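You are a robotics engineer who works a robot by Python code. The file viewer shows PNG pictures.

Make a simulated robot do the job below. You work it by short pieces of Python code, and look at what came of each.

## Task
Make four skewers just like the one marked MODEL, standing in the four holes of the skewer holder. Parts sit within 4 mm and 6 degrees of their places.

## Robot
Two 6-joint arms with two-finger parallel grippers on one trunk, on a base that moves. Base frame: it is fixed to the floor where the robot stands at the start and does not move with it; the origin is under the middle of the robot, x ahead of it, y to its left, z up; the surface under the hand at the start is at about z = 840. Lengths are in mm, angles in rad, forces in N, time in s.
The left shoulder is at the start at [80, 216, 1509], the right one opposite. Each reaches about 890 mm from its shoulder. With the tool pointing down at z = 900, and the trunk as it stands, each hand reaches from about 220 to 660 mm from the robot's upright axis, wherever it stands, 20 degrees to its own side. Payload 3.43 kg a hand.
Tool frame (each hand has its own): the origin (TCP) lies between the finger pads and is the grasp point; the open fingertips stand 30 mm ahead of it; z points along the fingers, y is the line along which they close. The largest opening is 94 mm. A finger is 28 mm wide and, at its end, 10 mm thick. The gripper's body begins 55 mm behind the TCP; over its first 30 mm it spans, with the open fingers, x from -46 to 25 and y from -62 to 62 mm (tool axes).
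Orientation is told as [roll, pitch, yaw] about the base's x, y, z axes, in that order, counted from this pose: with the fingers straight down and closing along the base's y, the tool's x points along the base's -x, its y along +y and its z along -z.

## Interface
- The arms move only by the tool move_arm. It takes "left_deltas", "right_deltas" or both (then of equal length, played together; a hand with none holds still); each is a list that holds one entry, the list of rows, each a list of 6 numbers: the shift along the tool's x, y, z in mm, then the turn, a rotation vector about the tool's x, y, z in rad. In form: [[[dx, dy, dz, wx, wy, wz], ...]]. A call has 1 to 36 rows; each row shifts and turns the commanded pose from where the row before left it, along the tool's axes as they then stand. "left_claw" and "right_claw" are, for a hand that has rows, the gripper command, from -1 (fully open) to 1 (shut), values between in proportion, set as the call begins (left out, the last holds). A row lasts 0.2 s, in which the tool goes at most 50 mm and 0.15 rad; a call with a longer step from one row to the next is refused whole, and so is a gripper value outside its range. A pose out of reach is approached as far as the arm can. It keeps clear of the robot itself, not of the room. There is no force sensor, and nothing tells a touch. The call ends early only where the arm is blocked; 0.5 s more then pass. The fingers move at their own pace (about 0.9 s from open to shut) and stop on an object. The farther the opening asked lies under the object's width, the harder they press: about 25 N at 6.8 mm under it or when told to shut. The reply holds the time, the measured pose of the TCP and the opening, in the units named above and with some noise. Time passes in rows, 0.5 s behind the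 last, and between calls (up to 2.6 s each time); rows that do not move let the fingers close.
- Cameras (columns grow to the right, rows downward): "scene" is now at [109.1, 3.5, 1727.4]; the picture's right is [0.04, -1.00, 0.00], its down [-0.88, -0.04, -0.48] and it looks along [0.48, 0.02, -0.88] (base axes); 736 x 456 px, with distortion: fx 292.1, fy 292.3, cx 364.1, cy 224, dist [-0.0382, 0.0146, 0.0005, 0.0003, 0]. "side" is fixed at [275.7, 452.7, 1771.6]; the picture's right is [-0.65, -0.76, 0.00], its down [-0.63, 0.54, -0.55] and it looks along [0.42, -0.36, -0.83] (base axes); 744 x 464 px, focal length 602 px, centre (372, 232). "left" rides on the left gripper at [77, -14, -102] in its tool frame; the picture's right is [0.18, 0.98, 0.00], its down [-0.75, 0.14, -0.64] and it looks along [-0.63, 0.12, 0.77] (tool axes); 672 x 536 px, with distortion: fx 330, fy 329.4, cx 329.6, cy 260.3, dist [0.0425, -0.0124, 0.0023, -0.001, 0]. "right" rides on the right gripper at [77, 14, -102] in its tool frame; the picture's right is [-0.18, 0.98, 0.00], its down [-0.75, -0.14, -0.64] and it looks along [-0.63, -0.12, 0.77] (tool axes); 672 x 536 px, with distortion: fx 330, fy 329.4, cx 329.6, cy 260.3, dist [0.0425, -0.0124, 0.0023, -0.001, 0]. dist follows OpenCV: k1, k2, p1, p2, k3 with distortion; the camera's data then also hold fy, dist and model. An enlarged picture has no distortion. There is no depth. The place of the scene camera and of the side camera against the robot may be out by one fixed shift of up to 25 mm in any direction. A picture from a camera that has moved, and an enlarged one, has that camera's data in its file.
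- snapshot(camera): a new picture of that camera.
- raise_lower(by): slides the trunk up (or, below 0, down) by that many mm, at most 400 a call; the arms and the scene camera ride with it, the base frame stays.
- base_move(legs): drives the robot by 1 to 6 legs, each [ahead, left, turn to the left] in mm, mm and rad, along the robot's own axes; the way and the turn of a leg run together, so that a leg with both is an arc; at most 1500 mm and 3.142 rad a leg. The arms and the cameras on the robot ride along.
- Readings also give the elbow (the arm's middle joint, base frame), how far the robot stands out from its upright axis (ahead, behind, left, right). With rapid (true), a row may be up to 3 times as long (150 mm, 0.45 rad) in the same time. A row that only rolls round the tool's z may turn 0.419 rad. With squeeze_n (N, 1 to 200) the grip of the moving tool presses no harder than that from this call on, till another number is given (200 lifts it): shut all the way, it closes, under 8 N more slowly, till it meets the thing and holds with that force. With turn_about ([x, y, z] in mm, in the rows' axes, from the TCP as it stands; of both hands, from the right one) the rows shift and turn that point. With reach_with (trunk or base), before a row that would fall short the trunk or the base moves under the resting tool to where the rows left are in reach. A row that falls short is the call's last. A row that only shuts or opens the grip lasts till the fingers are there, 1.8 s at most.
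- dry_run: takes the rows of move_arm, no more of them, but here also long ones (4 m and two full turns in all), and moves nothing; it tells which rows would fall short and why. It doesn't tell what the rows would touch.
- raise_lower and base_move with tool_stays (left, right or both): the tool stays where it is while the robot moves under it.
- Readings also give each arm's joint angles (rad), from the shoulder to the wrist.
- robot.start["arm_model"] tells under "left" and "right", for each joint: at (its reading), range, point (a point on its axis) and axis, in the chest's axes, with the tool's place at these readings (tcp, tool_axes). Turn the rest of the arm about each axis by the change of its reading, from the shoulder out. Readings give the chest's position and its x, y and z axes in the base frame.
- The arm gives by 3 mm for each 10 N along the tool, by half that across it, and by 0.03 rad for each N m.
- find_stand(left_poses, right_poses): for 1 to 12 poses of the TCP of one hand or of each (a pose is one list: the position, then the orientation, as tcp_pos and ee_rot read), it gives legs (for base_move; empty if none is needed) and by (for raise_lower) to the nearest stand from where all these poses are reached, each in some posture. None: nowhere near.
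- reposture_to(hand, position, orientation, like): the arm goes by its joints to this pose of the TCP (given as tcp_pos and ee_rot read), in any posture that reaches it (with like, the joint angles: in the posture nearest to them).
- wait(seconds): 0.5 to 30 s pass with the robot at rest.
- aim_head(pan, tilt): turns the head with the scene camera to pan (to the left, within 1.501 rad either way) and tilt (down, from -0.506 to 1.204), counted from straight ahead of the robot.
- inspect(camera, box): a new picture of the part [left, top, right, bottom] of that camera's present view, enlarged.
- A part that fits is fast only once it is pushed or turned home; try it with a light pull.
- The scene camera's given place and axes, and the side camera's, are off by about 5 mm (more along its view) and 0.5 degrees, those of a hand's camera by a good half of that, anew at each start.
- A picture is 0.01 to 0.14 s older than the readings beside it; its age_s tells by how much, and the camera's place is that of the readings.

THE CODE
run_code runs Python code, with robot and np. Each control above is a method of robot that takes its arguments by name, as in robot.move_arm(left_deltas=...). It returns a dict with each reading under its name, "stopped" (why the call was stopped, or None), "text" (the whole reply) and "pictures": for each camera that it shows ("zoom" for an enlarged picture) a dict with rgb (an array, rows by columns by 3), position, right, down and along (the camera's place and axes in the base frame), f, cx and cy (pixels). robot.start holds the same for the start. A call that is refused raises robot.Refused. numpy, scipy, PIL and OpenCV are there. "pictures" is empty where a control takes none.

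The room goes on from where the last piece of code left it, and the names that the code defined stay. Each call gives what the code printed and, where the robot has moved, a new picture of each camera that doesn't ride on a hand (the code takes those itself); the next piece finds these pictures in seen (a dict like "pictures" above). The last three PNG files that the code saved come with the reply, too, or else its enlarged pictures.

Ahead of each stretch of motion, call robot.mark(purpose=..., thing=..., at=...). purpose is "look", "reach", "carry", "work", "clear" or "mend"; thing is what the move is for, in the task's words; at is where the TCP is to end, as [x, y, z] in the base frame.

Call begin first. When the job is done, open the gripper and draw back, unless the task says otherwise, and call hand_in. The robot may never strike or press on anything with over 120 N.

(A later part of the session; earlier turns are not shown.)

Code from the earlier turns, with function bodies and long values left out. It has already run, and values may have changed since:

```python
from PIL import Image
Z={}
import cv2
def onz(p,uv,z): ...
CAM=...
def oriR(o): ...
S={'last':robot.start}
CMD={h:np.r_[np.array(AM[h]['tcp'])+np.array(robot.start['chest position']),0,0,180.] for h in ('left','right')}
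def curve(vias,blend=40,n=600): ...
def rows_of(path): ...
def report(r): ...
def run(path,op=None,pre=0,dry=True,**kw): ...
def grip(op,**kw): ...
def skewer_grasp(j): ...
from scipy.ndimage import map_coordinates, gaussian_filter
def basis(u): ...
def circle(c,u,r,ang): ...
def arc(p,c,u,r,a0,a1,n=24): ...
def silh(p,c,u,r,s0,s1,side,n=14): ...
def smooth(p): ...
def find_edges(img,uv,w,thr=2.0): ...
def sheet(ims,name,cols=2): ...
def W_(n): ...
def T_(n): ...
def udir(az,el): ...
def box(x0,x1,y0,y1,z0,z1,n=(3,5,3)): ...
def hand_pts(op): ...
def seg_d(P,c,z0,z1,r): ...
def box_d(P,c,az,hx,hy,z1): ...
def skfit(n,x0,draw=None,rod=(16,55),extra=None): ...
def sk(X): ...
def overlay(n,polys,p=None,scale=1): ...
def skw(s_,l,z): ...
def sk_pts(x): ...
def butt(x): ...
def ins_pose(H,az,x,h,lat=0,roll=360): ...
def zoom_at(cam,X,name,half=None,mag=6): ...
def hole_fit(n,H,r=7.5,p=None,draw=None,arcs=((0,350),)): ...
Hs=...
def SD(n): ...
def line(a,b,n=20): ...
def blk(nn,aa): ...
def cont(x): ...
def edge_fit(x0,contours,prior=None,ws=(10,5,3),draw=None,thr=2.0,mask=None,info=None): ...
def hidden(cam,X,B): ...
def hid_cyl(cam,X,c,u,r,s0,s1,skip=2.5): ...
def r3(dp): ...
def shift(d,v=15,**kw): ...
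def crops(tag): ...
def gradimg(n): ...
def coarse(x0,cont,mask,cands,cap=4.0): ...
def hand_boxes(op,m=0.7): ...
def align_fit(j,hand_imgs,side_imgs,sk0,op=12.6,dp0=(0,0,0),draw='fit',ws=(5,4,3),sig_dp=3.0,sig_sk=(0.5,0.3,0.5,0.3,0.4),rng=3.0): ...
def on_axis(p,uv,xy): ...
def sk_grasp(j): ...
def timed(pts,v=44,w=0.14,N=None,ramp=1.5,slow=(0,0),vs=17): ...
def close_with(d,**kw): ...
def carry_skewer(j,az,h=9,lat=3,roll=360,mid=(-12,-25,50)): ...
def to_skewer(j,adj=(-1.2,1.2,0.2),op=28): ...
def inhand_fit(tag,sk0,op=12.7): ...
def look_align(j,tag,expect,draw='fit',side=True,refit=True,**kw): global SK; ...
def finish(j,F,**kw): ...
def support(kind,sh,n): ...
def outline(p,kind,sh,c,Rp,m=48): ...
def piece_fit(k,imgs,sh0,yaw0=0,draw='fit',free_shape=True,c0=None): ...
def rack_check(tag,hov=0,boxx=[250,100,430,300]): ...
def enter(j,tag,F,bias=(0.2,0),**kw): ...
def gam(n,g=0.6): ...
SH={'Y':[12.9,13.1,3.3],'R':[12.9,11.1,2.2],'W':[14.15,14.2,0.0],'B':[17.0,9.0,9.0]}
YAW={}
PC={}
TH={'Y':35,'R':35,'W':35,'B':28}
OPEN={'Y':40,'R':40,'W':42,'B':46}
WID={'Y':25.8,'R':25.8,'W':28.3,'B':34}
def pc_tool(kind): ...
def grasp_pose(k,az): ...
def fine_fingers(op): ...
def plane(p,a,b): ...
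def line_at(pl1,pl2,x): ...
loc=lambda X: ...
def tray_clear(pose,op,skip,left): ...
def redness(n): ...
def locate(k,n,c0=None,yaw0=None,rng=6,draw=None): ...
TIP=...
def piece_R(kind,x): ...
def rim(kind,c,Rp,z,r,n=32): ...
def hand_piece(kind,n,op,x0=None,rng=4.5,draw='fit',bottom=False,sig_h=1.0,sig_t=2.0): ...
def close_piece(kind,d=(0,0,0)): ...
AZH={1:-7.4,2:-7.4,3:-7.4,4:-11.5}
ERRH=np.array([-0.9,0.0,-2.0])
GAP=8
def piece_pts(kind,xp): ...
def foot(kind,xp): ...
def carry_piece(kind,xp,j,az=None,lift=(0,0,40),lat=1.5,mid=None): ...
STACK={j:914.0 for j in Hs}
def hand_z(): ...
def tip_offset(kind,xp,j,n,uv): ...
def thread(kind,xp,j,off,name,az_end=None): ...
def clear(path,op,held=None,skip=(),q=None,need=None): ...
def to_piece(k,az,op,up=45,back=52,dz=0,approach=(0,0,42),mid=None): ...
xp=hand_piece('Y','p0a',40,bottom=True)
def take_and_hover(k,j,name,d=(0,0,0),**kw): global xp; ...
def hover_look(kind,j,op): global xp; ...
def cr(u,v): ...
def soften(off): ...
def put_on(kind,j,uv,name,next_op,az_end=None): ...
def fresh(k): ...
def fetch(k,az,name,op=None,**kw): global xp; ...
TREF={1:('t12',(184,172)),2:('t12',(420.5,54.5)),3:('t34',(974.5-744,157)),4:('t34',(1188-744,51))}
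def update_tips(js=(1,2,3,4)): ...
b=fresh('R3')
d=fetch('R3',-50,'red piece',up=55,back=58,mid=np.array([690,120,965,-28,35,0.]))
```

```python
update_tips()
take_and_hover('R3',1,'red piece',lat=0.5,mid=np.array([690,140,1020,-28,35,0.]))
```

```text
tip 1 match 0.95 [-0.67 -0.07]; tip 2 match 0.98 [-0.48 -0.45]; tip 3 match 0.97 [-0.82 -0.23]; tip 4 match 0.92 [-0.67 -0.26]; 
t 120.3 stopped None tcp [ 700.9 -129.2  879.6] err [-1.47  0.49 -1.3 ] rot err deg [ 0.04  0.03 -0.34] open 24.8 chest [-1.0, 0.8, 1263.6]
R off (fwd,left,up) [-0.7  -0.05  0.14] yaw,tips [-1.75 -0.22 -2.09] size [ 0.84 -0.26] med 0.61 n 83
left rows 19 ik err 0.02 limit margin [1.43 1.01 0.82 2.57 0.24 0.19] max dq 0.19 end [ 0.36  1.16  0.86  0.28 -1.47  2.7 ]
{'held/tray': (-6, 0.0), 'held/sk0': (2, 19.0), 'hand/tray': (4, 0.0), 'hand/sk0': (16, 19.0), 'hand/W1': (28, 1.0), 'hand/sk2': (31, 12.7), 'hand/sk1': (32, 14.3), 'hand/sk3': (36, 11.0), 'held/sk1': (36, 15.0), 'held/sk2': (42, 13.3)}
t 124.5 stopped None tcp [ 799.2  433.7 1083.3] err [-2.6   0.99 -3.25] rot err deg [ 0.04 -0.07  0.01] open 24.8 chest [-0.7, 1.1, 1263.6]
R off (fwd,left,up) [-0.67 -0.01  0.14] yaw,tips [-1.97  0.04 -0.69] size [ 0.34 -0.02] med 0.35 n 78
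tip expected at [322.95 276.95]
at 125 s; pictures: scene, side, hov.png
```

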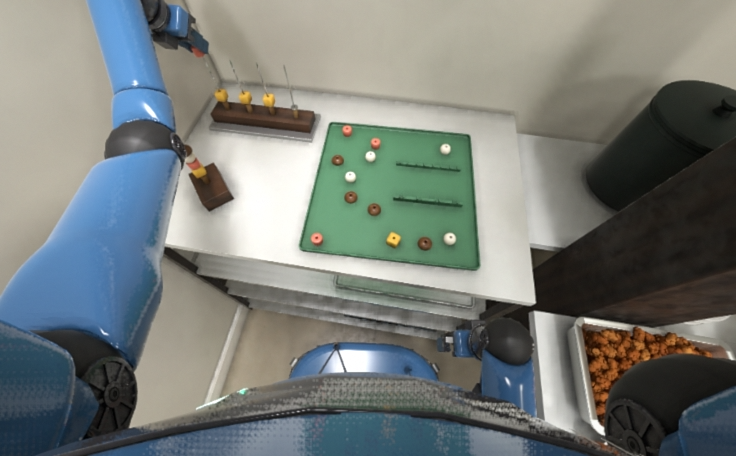

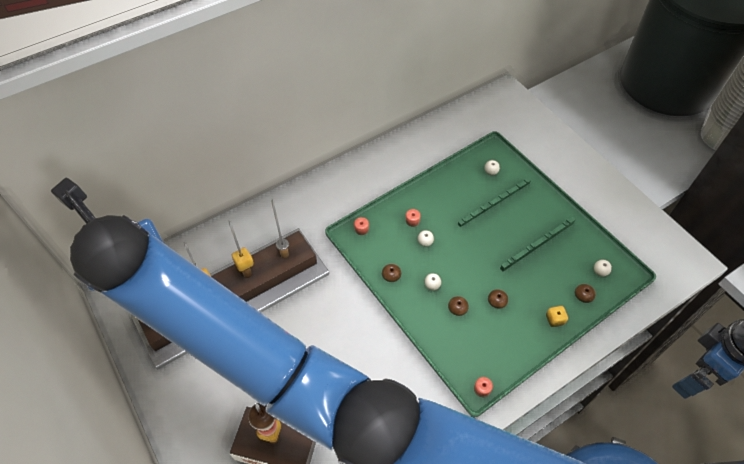

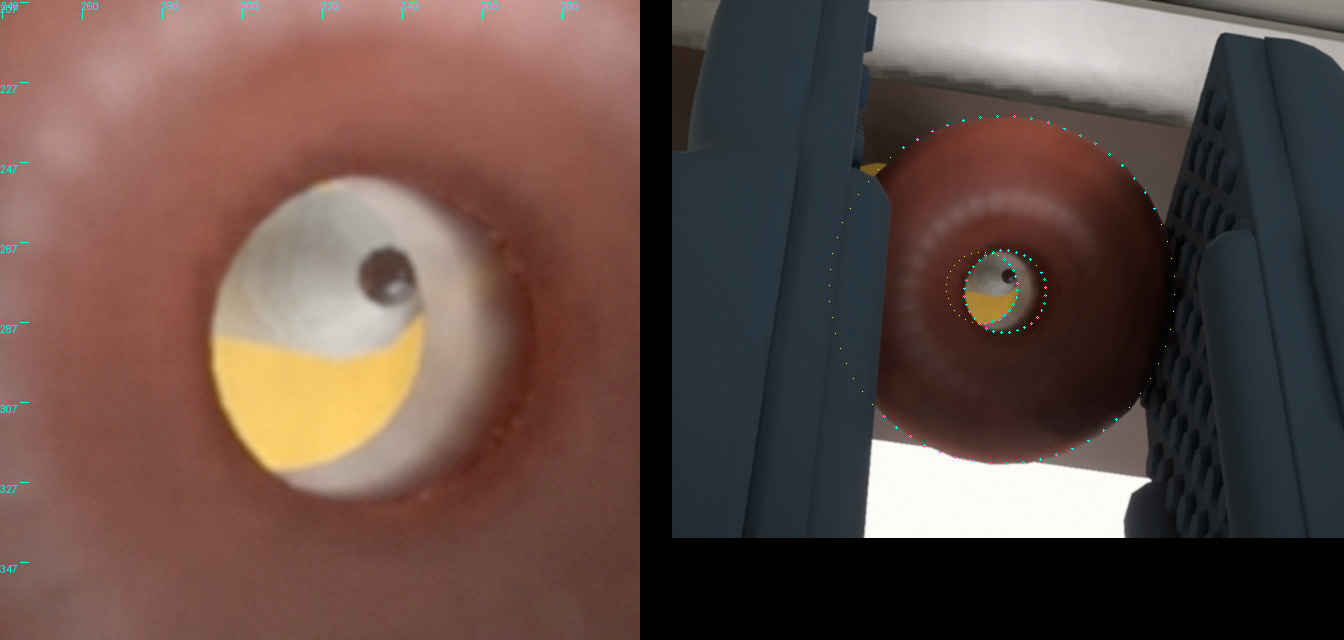

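```python
def soften(off):
    o=off.copy(); o[1]=np.sign(o[1])*max(abs(o[1])-0.6,abs(o[1])*0.6) if o[1]<0 else o[1]; o[0]*=0.7; return o
put_on('R',1,cr(387,277),'red piece',42)
b=fresh('W1'); assert b[3] and np.linalg.norm(b[0][:2]-PC['W1'][:2])<2.5
d=fetch('W1',-54,'white piece',up=55,back=58,mid=np.array([690,120,975,-28,35,0.])); print(d)
```

```text
tip - foot: seen [ 1.03 -2.88 -6.33] by readings [ 0.91 -1.7  -6.33]
left rows 9 ik err 0.01 limit margin [1.5  1.01 0.72 2.57 0.54 0.3 ] max dq 0.05 end [ 0.36  1.04  0.76  0.29 -1.26  2.64]
{'hand/sk1': (19, 8.0), 'arm/model': (27, 9.0), 'elbow/model': (29, 9.0)}
t 126.8 stopped None tcp [800.9 430.5 977.5] err [-2.06  0.02 -2.73] rot err deg [ 0.12 -0.2   0.02] open 24.8 chest [-1.1, 0.7, 1263.6]
R off (fwd,left,up) [-0.44 -0.01  0.4 ] yaw,tips [-2.58 -1.62 -0.67] size [ 0.43 -0.02] med 0.33 n 63
moved in the fingers 0.35
t 128.3 stopped None tcp [801.2 430.7 977.9] err [-1.76  0.22 -2.33] rot err deg [ 0.12 -0.2   0.02] open 41.8 chest [-0.7, 0.9, 1263.6]
W1 seen by scene [ 0.95 -0.07] -0.0 med 0.43 score 4.6
at the piece (20.7, 'bar1')
left rows 22 ik err 0.02 limit margin [1.33 1.12 0.63 2.57 0.34 0.19] max dq 0.19 end [-0.54  0.93  0.66  0.27 -1.04  2.67]
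{'hand/sk0': (0, 0.7), 'hand/tray': (4, 22.0), 'hand/sk1': (19, 0.0), 'arm/model': (26, 1.0), 'elbow/model': (29, 1.7), 'hand/sk2': (35, 7.3), 'hand/sk3': (36, 9.0)}
t 133.1 stopped None tcp [ 688.9 -201.   880.1] err [-1.99  0.77 -0.5 ] rot err deg [0.13 0.1  0.22] open 41.8 chest [-0.8, 0.7, 1263.6]
W off (fwd,left,up) [-0.21  1.4   0.72] yaw,tips [-1.89  0.04 -2.27] size [ 1.5  -0.27] med 0.31 n 114
[1.   0.99 0.72]
at 133 s; pictures: scene, side, seat.png, grasp.png
```

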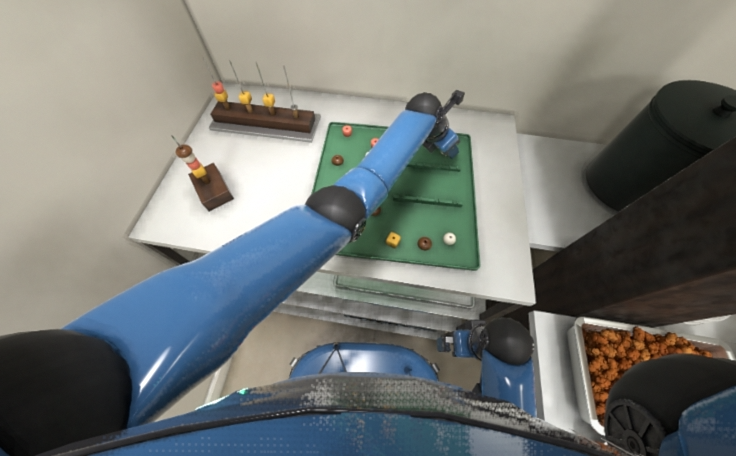

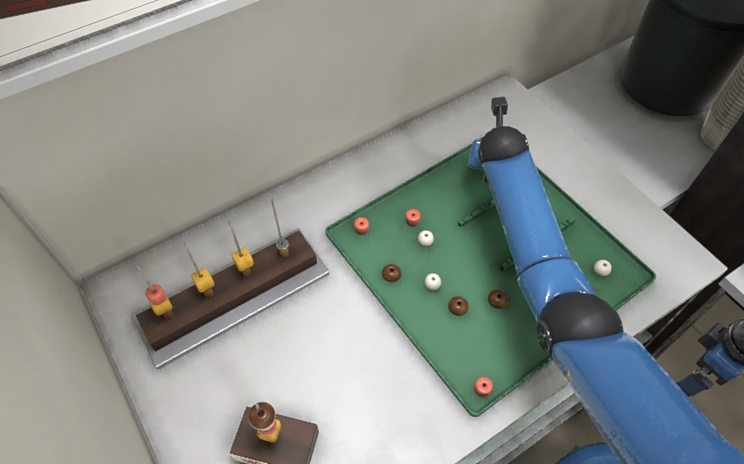

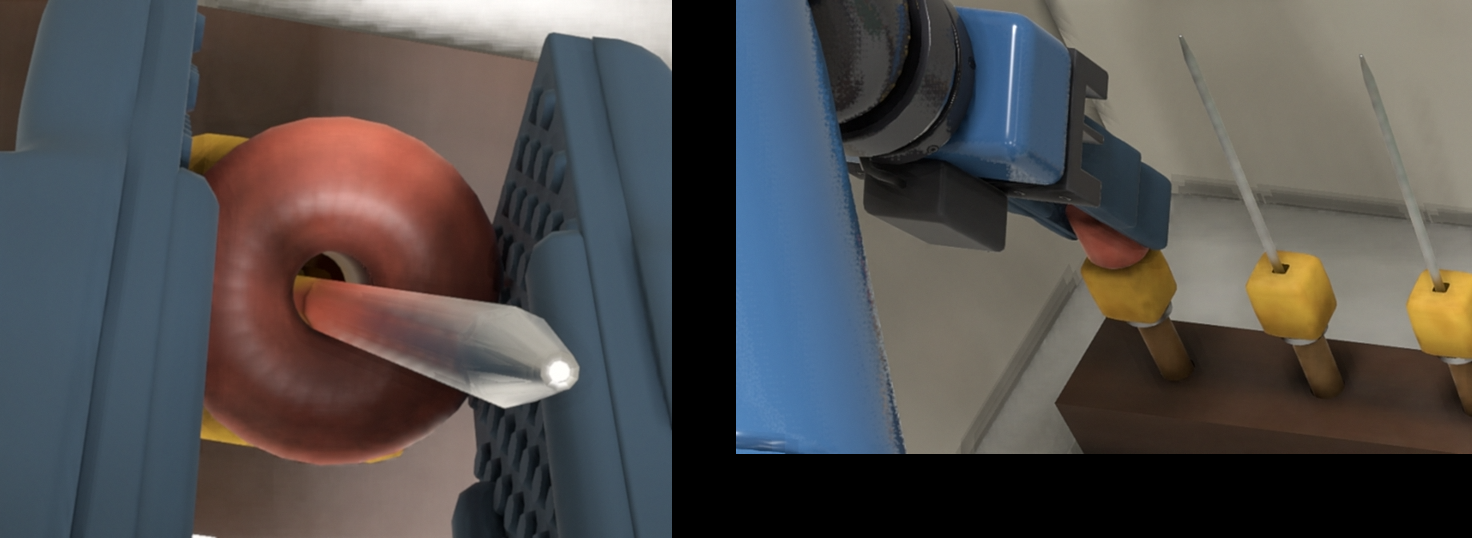

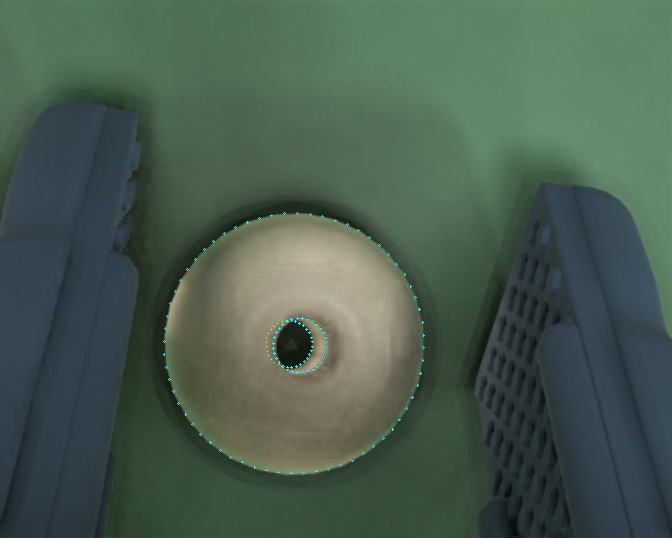

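```python
update_tips()
take_and_hover('W1',1,'white piece',d=np.r_[0.7*d[:2],0],lat=0.2,mid=np.array([690,140,1020,-28,35,0.]))
```

```text
tip 1 match 0.82 [-0.49  0.14]; tip 2 match 0.97 [-0.48 -0.45]; tip 3 match 0.98 [-0.82 -0.23]; tip 4 match 0.94 [-0.67 -0.26]; 
t 134.0 stopped None tcp [ 689.5 -200.9  879.4] err [-2.09  0.18 -1.2 ] rot err deg [ 0.12  0.21 -0.36] open 27.1 chest [-0.7, 0.7, 1263.6]
W off (fwd,left,up) [0.45 0.06 0.82] yaw,tips [-0.82 -0.14 -2.5 ] size [ 1.7  -0.31] med 0.46 n 88
left rows 21 ik err 0.02 limit margin [1.33 1.01 0.62 2.57 0.24 0.19] max dq 0.19 end [ 0.37  1.15  0.87  0.28 -1.47  2.7 ]
{'held/tray': (-7, 0.0), 'held/sk0': (0, 21.0), 'hand/tray': (4, 0.0), 'hand/sk0': (16, 21.0), 'hand/sk2': (31, 14.7), 'hand/sk1': (33, 16.3), 'held/sk1': (35, 17.0), 'hand/sk3': (36, 13.0), 'held/sk2': (40, 15.0)}
t 138.7 stopped None tcp [ 799.2  431.7 1085. ] err [-1.61 -1.08 -0.57] rot err deg [-0.09  0.   -0.21] open 27.1 chest [-0.8, 1.0, 1263.6]
W off (fwd,left,up) [0.51 0.04 1.45] yaw,tips [-1.57 -0.18 -0.8 ] size [ 1.19 -0.04] med 0.53 n 84
tip expected at [303.76 274.77]
at 139 s; pictures: scene, side, hov.png
```

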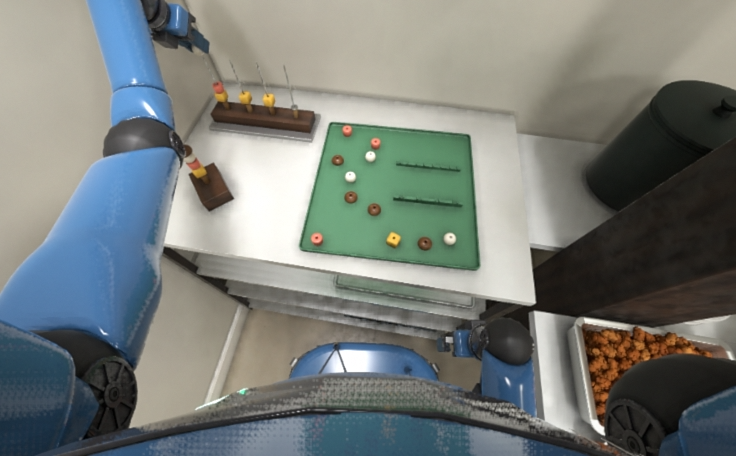

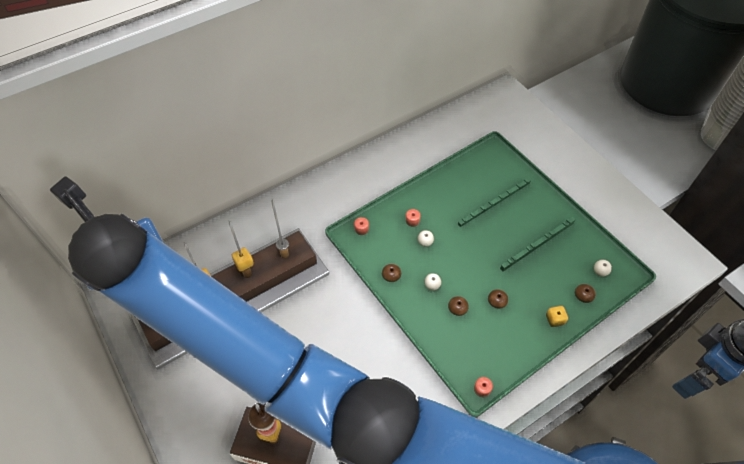

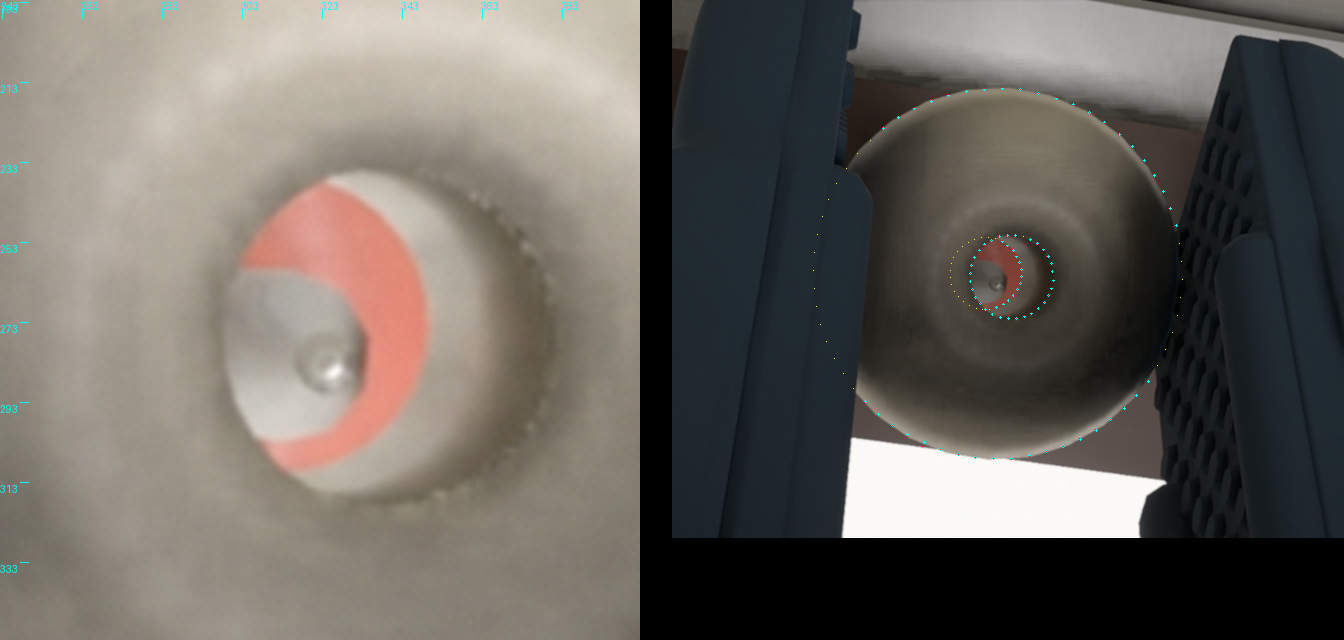

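```python
SH['W']=[14.45,14.45,0.0]; SH['Y']=[13.05,13.2,3.3]; SH['R']=[13.05,11.2,2.2]
xp=hand_piece('W','q0a',27.1,x0=np.r_[xp[:3]-piece_R('W',[0,0,0])[:,2]*1.1,xp[3:]],rng=1,bottom=True,draw=None,sig_h=0.3)
put_on('W',1,cr(328,364),'white piece',38)
robot.mark(purpose='clear',thing='white piece',at=[float(x) for x in CMD['left'][:3]+[0,0,60]])
r=robot.raise_lower(by=60); CMD['left'][2]+=60; report(r)
b=fresh('Y4'); assert b[3] and np.linalg.norm(b[0][:2]-PC['Y4'][:2])<2.5
path=to_piece('Y4',YAW['Y4']-90,38,up=12,back=50,approach=(0,0,36)); print(robot.dry_run(left_deltas=[rows_of(path)])['text'])
```

```text
W off (fwd,left,up) [ 0.52 -0.07  0.33] yaw,tips [-2.31 -0.18 -0.76] size [-0.13 -0.01] med 0.45 n 83
tip - foot: seen [-0.93 -1.72 -7.47] by readings [-0.18  0.15 -7.47]
left rows 8 ik err 0.01 limit margin [1.5  1.02 0.78 2.58 0.54 0.3 ] max dq 0.05 end [ 0.36  1.05  0.81  0.28 -1.31  2.65]
{'hand/sk1': (28, 8.0), 'elbow/model': (33, 8.0), 'arm/model': (36, 8.0)}
t 140.8 stopped None tcp [798.9 431.9 998.6] err [-1.53  0.31 -1.51] rot err deg [-0.19  0.02 -0.27] open 27.1 chest [-0.6, 0.9, 1263.6]
W off (fwd,left,up) [0.52 0.12 0.36] yaw,tips [-1.75 -0.2   0.55] size [0.01 0.01] med 0.25 n 70
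moved in the fingers 0.19
t 141.5 stopped None tcp [799.2 432.1 998.9] err [-1.23  0.51 -1.21] rot err deg [-0.19  0.02 -0.27] open 38.3 chest [-0.7, 0.9, 1263.6]
t 142.8 stopped None tcp [ 799.5  431.3 1059.4] err [-0.93 -0.29 -0.71] rot err deg [-0.09  0.   -0.09] open 38.3 chest [0.3, 0.7, 1319.7]
Y4 seen by side [-0.33 -0.02] -28.3 med 0.35 score 3.8
at the piece (13.4, 'rim')
left rows 22 ik err 0.01 limit margin [ 1.47  1.12  0.68  2.18 -0.    0.33] max dq 0.17 end [-0.4   0.2   1.73  0.65 -1.91  1.72]
{'hand/tray': (5, 22.0), 'hand/sk0': (17, 1.3), 'hand/B4': (30, 22.0), 'hand/sk1': (32, 0.7), 'hand/B3': (40, 17.7)}
every row is in reach
at 143 s; pictures: scene, side, seat.png
```

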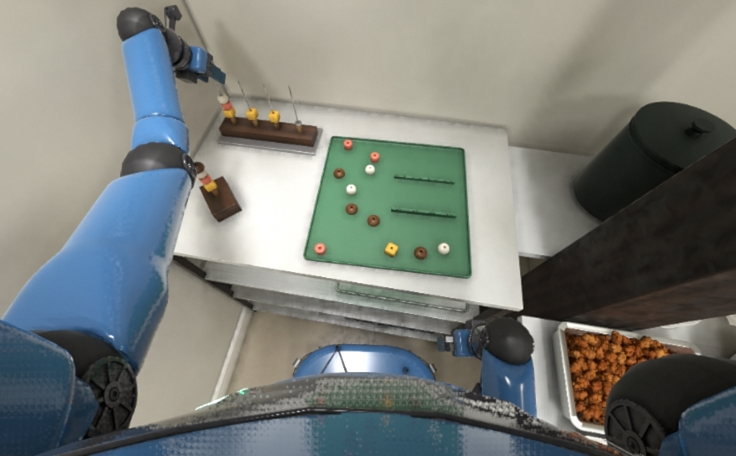

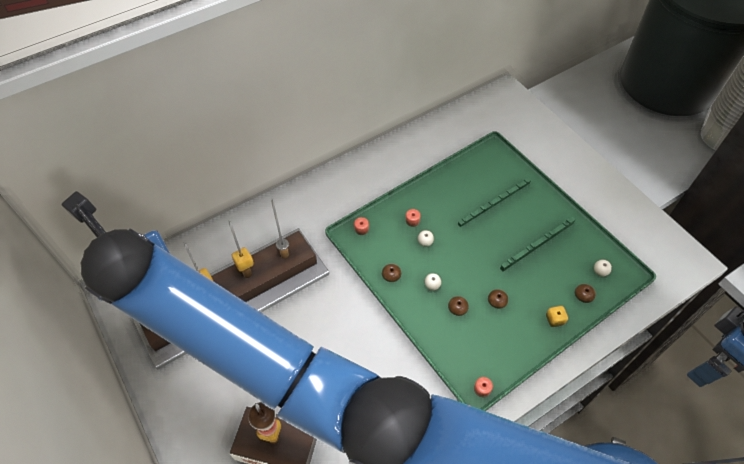

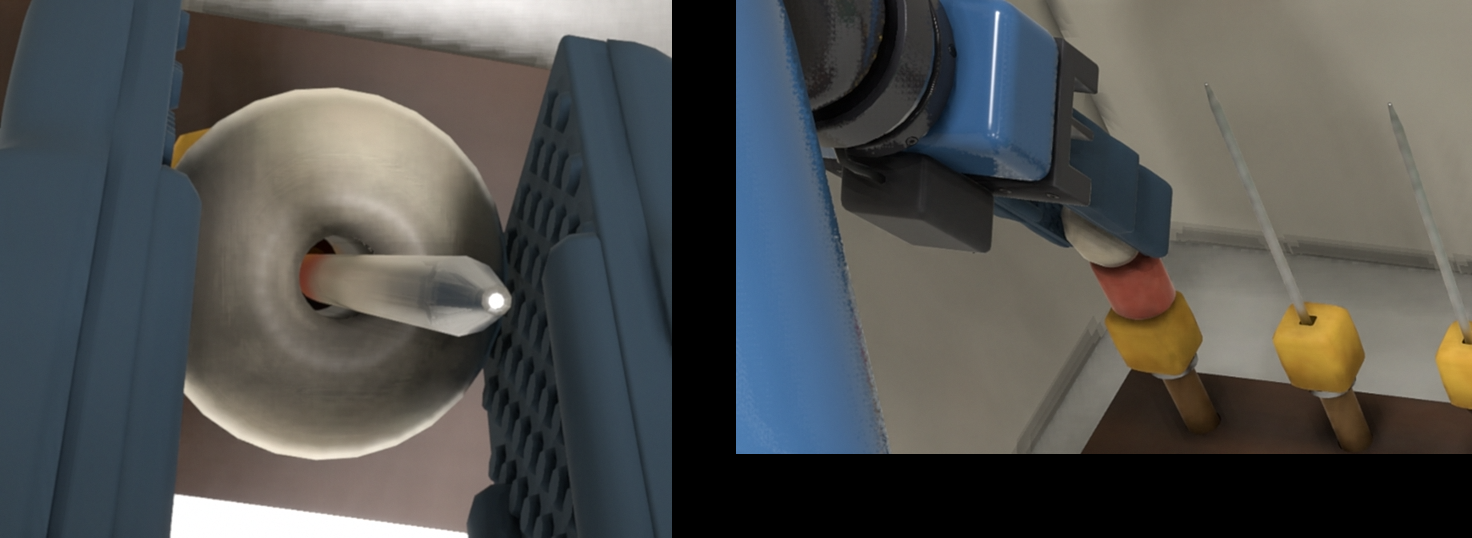

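```python
d=fetch('Y4',YAW['Y4']-90,'yellow cube',op=38,up=10,back=50,approach=(0,0,36),mid=np.array([520,80,945,-80,35,0.])); print(d)
```

```text
at the piece (13.4, 'rim')
left rows 22 ik err 0.01 limit margin [1.47 1.12 0.7  2.18 0.02 0.33] max dq 0.17 end [-0.4   0.2   1.73  0.65 -1.91  1.72]
{'hand/tray': (5, 22.0), 'hand/sk0': (17, 1.3), 'hand/B4': (30, 22.0), 'hand/sk1': (32, 0.7), 'hand/B3': (35, 17.7), 'hand/B2': (44, 15.7)}
t 147.7 stopped None tcp [410.1 -50.6 880.5] err [-0.47  0.22 -0.9 ] rot err deg [-0.09  0.1   0.17] open 38.3 chest [0.1, 0.4, 1319.7]
Y off (fwd,left,up) [-0.82 -0.92 -0.1 ] yaw,tips [-0.57 -0.03  0.2 ] size [0.26 0.09] med 0.30 n 110
[-0.44  1.15 -0.1 ]
at 148 s; pictures: scene, side, grasp.png
```

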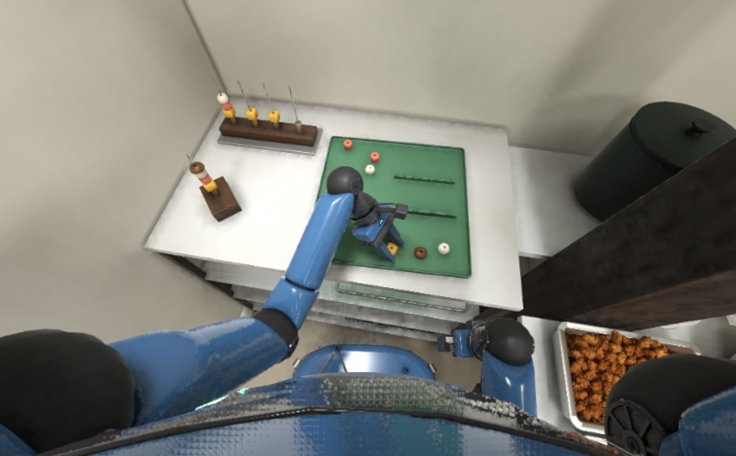

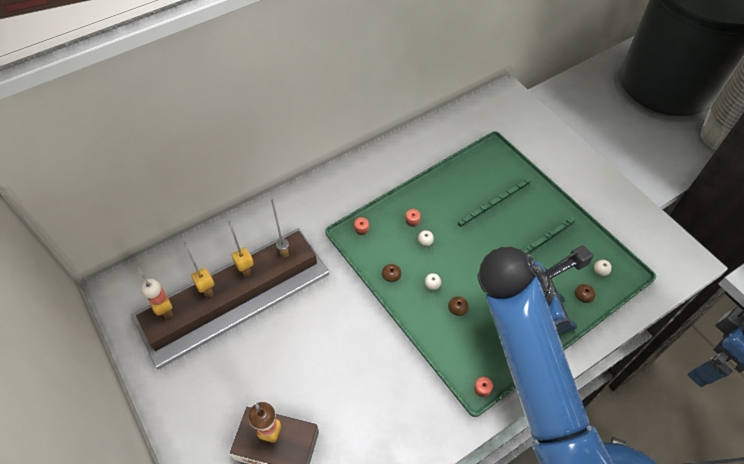

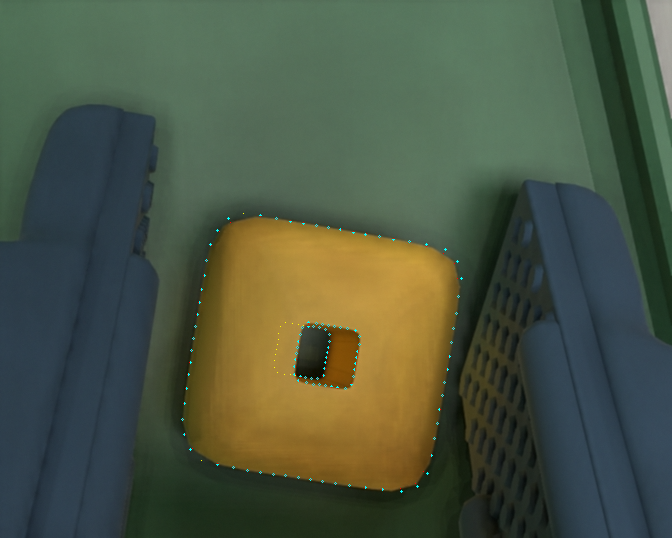

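```python
update_tips()
take_and_hover('Y4',4,'yellow cube',lat=0.2,lift=(0,0,32),mid=np.array([540,60,950,-72,35,0.]))
```

```text
tip 1 match 0.80 [-0.49  0.14]; tip 2 match 0.98 [-0.48 -0.45]; tip 3 match 0.96 [-0.82 -0.23]; tip 4 match 0.86 [-0.67 -0.26]; 
t 148.9 stopped None tcp [409.7 -50.7 880.4] err [-0.87  0.12 -1.  ] rot err deg [-0.09  0.1   0.17] open 24.7 chest [-0.1, 0.6, 1319.8]
Y off (fwd,left,up) [ 0.41 -0.09  0.03] yaw,tips [0.33 0.17 0.37] size [0.11 0.08] med 0.19 n 74
left rows 19 ik err 0.01 limit margin [1.47 1.31 0.72 2.19 0.04 0.06] max dq 0.14 end [ 0.05  0.85  1.32  0.14 -1.57  2.93]
{'held/tray': (-6, 0.0), 'held/sk3': (2, 19.0), 'hand/tray': (5, 0.0), 'hand/sk3': (17, 19.0), 'held/B3': (27, 4.7), 'hand/B4': (31, 0.0), 'hand/B3': (34, 4.0), 'held/B2': (40, 6.7)}
t 153.1 stopped None tcp [ 773.1  224.  1085.8] err [-0.57  0.5  -1.37] rot err deg [ 0.14  0.2  -0.1 ] open 24.7 chest [0.1, 0.8, 1319.7]
Y off (fwd,left,up) [ 0.38 -0.1  -0.09] yaw,tips [0.3  0.16 0.37] size [-0.08  0.1 ] med 0.25 n 74
tip expected at [307.27 277.08]
at 153 s; pictures: scene, side, hov.png
```

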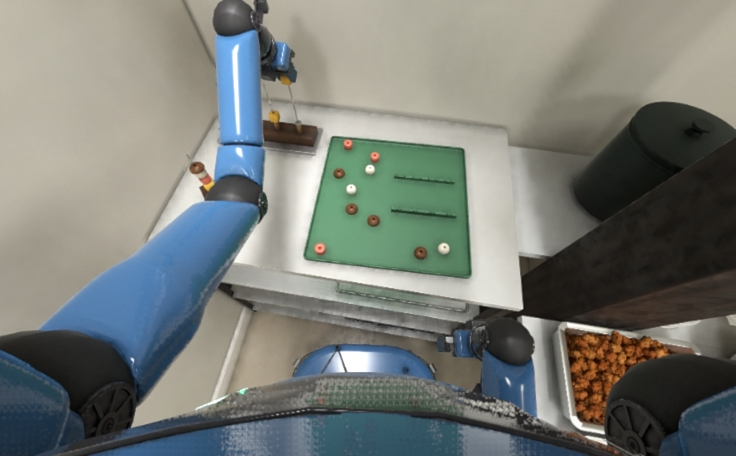

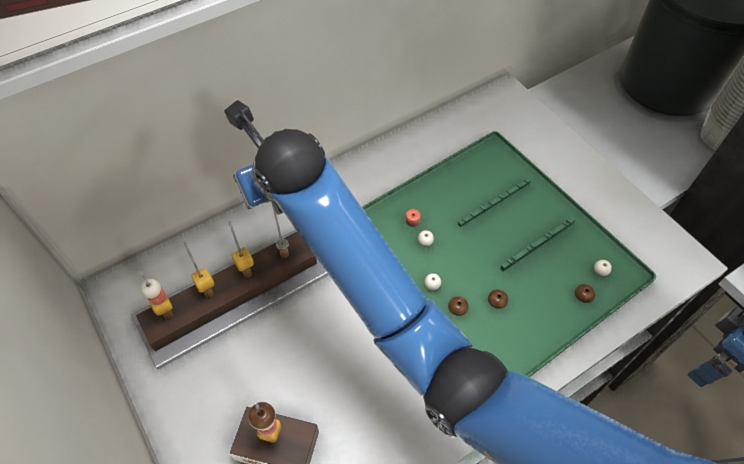

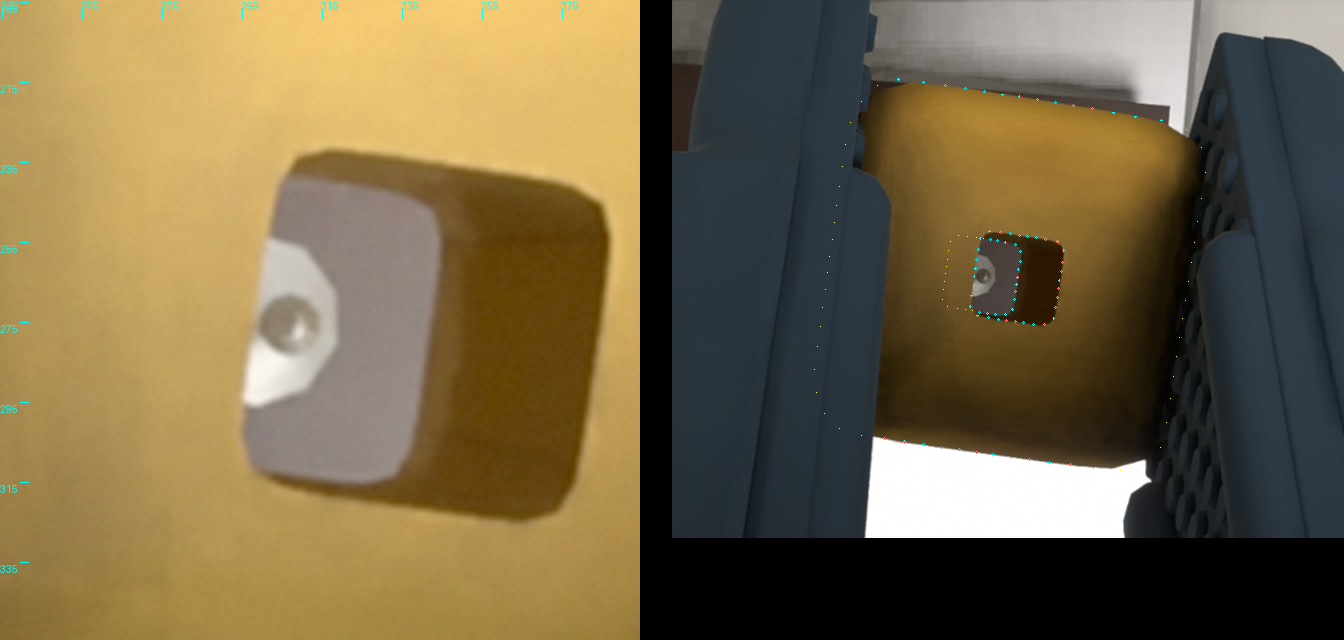

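```python
put_on('Y',4,cr(289,324),'yellow cube',38,az_end=-8.2)
b=fresh('R1'); assert b[3] and np.linalg.norm(b[0][:2]-PC['R1'][:2])<2.5
d=fetch('R1',-30,'red piece',op=38,up=22,back=52); print(d)
```

```text
tip - foot: seen [-0.14 -0.78 -7.48] by readings [-0.25 -0.45 -7.48]
left rows 10 ik err 0.01 limit margin [1.81 1.32 1.11 2.72 0.44 0.05] max dq 0.06 end [ 0.04  0.71  1.15  0.11 -1.25  2.96]
{'hand/sk2': (20, 10.0), 'hand/holder': (41, 10.0)}
t 155.3 stopped None tcp [772.8 222.9 954.3] err [-1.26  0.08  0.6 ] rot err deg [ 0.14 -0.03  0.07] open 24.7 chest [0.3, 0.6, 1319.7]
Y off (fwd,left,up) [0.36 0.11 0.05] yaw,tips [0.31 0.29 1.22] size [0.13 0.08] med 0.22 n 55
moved in the fingers 0.25
t 156.1 stopped None tcp [772.8 223.  953.9] err [-1.26  0.18  0.2 ] rot err deg [ 0.14 -0.03  0.07] open 37.5 chest [0.2, 0.6, 1319.7]
R1 seen by side [-0.48  1.35] 0.0 med 0.39 score 3.9
at the piece (8.6, 'rim')
left rows 10 ik err 0.01 limit margin [1.72 1.46 0.96 2.62 0.6  0.04] max dq 0.14 end [-0.14  0.67  0.99  0.24 -1.09  2.71]
{'hand/sk3': (-1, 1.3), 'hand/tray': (4, 10.0), 'hand/sk2': (14, 0.7), 'hand/holder': (36, 5.0), 'arm/sk3': (39, 0.0)}
t 158.6 stopped None tcp [747.5  75.8 879. ] err [-1.27  0.32 -1.9 ] rot err deg [-0.21  0.11 -0.11] open 37.5 chest [0.3, 0.4, 1319.7]
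R off (fwd,left,up) [-1.81  0.07  0.46] yaw,tips [-0.72 -0.24  0.85] size [-0.49  0.24] med 0.36 n 106
[-1.53  0.97  0.46]
at 159 s; pictures: scene, side, seat.png, grasp.png
```

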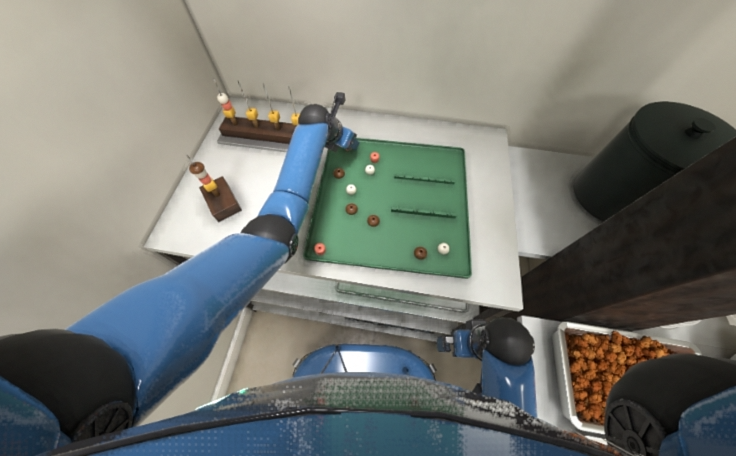

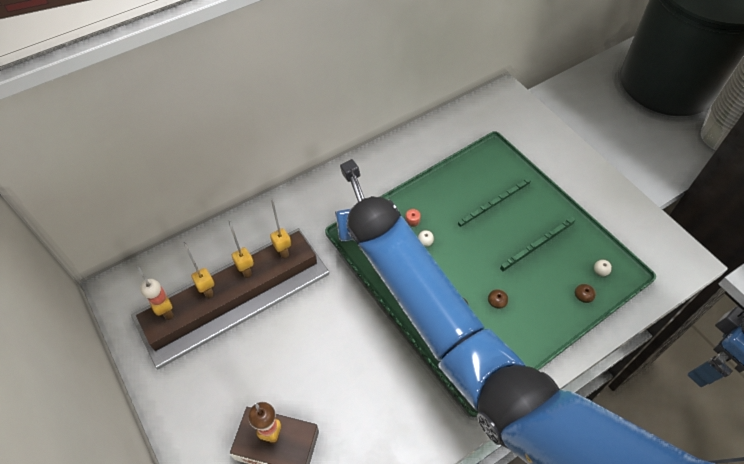

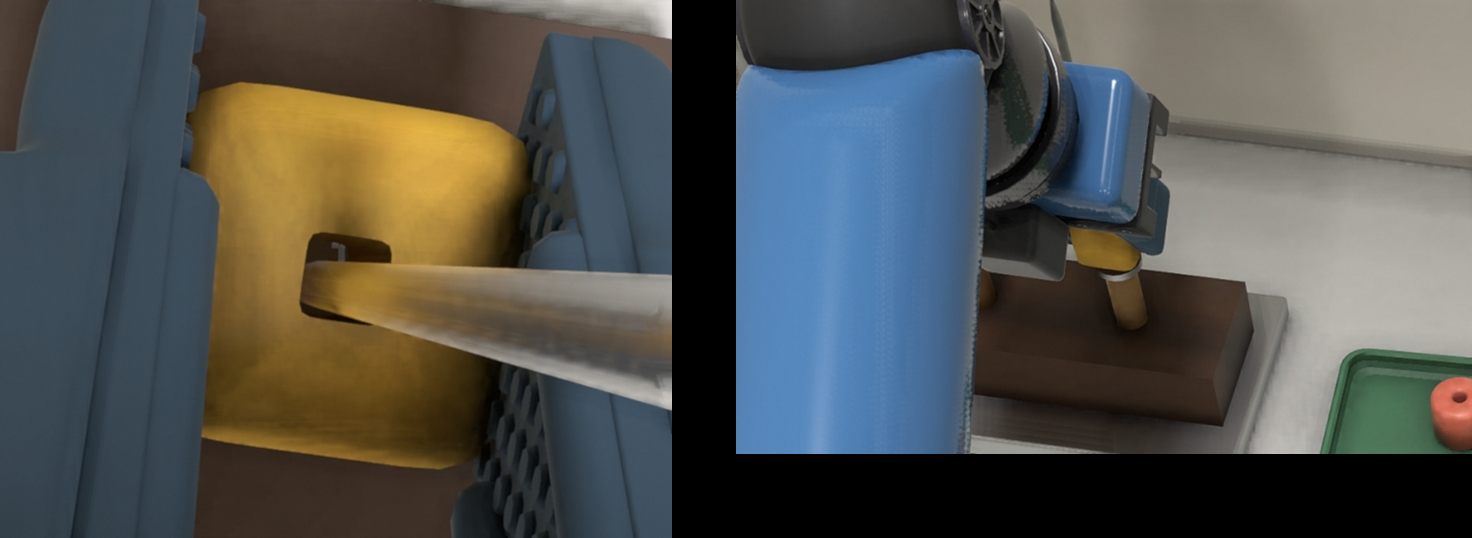

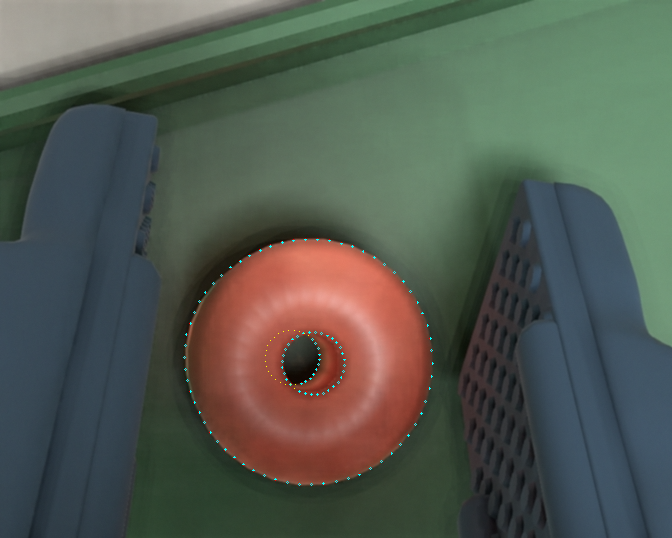

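```python
def carry_piece(kind,xp,j,az=None,lift=(0,0,40),lat=0.4,mid=None):
    c0=CMD['left']; o=[AZH[j] if az is None else az,TH[kind],0]; R=oriR(o)
    want=np.array([0,0,GAP])-lat*R[:,1]; tg=np.r_[TIP[j]+want-R@foot(kind,xp)-ERRH,o]
    pre=tg+np.r_[-45*udir(o[0],0)+[0,-8,14],0,0,0]
    vias=[c0,c0+np.r_[lift,0,0,0]]+([] if mid is None else [mid])+[pre,tg+[0,0,9,0,0,0],tg]
    path=timed(curve(vias,blend=[18]+([] if mid is None else [40])+[30,8]),slow=(8,10))
    clear(path,WID[kind],held=piece_pts(kind,xp),need=10); return path,want
AZH[4]=-13
update_tips()
take_and_hover('R1',4,'red piece',d=np.r_[0.6*d[:2],0],lift=(-4,0,45))
```

```text
tip 1 match 0.80 [-0.49  0.14]; tip 2 match 0.94 [-0.48 -0.45]; tip 3 match 0.97 [-0.82 -0.23]; tip 4 match 0.90 [-0.67 -0.26]; 
t 159.5 stopped None tcp [746.6  76.8 878.8] err [-1.25  0.74 -2.1 ] rot err deg [-0.21  0.11  0.01] open 24.0 chest [0.1, 0.7, 1319.7]
R off (fwd,left,up) [-1.16 -0.16  0.08] yaw,tips [ 0.08  0.04 -0.8 ] size [ 0.46 -0.06] med 0.31 n 76
left rows 11 ik err 0.01 limit margin [1.72 1.31 0.96 2.62 0.34 0.09] max dq 0.11 end [ 0.06  0.85  1.31  0.16 -1.57  2.91]
{'held/tray': (-6, 0.0), 'held/sk3': (2, 11.0), 'hand/tray': (4, 0.0), 'hand/sk3': (16, 11.0), 'hand/sk2': (44, 11.0)}
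t 162.1 stopped None tcp [ 775.   222.5 1087.1] err [-0.33 -1.34  0.47] rot err deg [-0.3   0.18 -0.04] open 24.0 chest [-0.1, 0.8, 1319.8]
R off (fwd,left,up) [-1.17 -0.12 -0.04] yaw,tips [-0.21  0.13 -0.61] size [ 0.28 -0.01] med 0.32 n 77
tip expected at [294.59 293.36]
at 162 s; pictures: scene, side, hov.png
```

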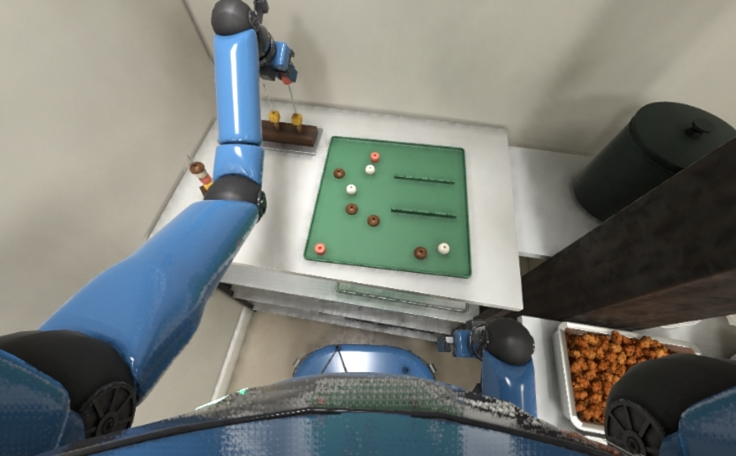

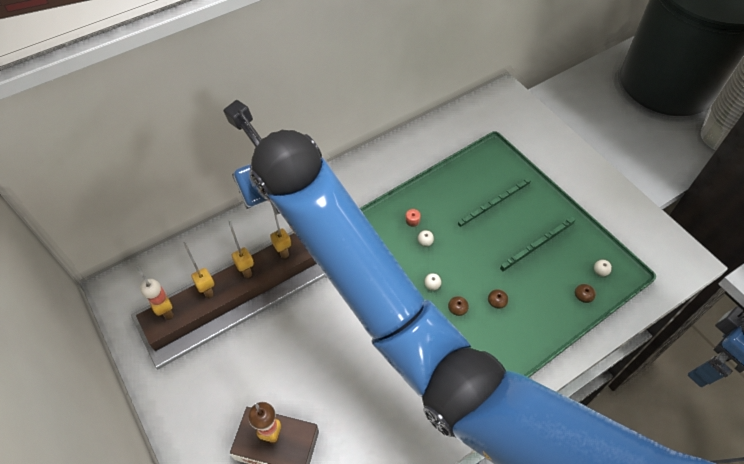

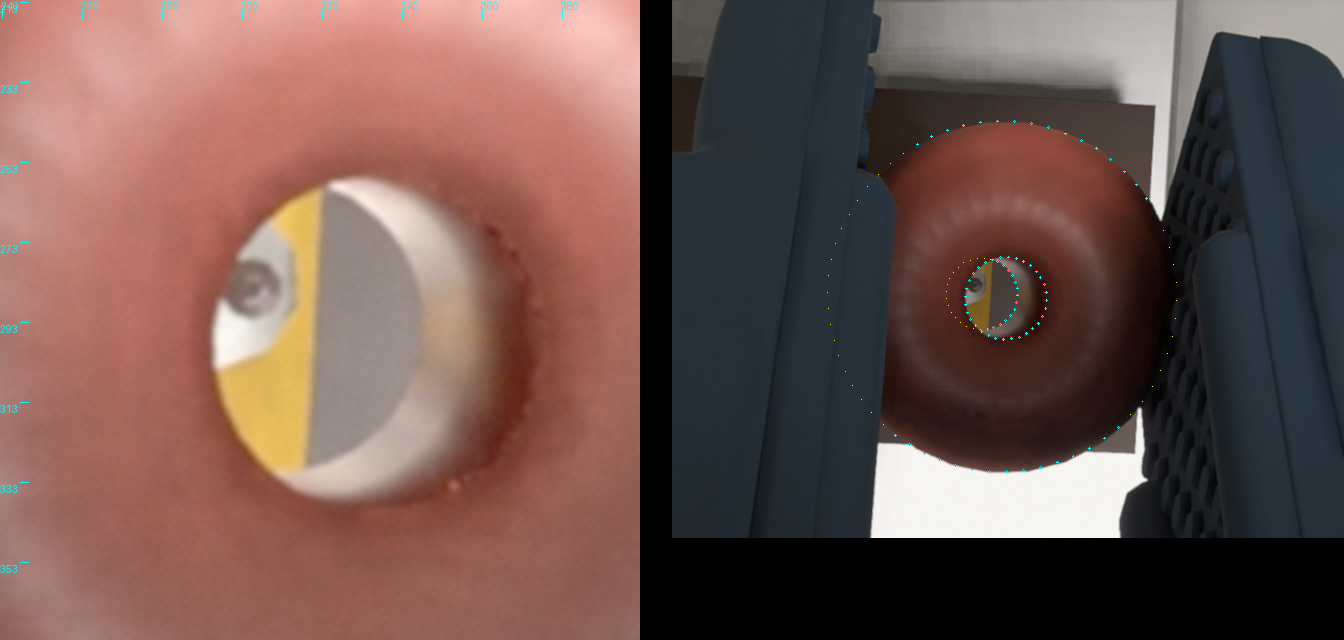

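```python
put_on('R',4,cr(253,287),'red piece',40)
b=fresh('R2'); assert b[3] and np.linalg.norm(b[0][:2]-PC['R2'][:2])<2.5
d=fetch('R2',-40,'red piece',up=18,back=52); print(d)
```

```text
tip - foot: seen [ 0.66 -0.21 -8.25] by readings [-0.08  0.6  -8.25]
left rows 9 ik err 0.01 limit margin [1.81 1.31 1.13 2.69 0.44 0.1 ] max dq 0.06 end [ 0.06  0.74  1.17  0.17 -1.32  2.86]
{'hand/sk2': (15, 9.0)}
t 164.1 stopped None tcp [773.8 225.6 977.8] err [-2.45  1.71 -0.58] rot err deg [-0.3   0.18 -0.04] open 24.0 chest [0.3, 0.7, 1319.7]
R off (fwd,left,up) [-1.14 -0.34  0.13] yaw,tips [-0.56 -0.16 -1.73] size [ 0.33 -0.03] med 0.31 n 64
moved in the fingers 0.28
t 164.9 stopped None tcp [776.  225.1 978.8] err [-0.25  1.21  0.42] rot err deg [-0.3   0.18 -0.04] open 39.9 chest [0.2, 0.6, 1319.7]
R2 seen by side [-0.46  0.66] 0.0 med 0.43 score 3.8
at the piece (13.0, 'W2')
left rows 12 ik err 0.01 limit margin [1.6  1.43 1.09 2.6  0.54 0.14] max dq 0.14 end [-0.27  0.59  1.12  0.26 -1.16  2.68]
{'hand/sk3': (-1, 0.0), 'hand/tray': (4, 12.0), 'hand/sk2': (15, 0.0), 'hand/W2': (15, 12.0)}
t 167.7 stopped None tcp [701.   -6.5 882.3] err [-1.61 -0.04  1.4 ] rot err deg [-0.08  0.13  0.05] open 39.9 chest [0.2, 0.4, 1319.8]
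R off (fwd,left,up) [-1.41  0.58 -0.53] yaw,tips [ 0.97 -0.18 -0.23] size [-0.37  0.03] med 0.26 n 108
[-0.7   1.35 -0.53]
at 168 s; pictures: scene, side, seat.png, grasp.png
```

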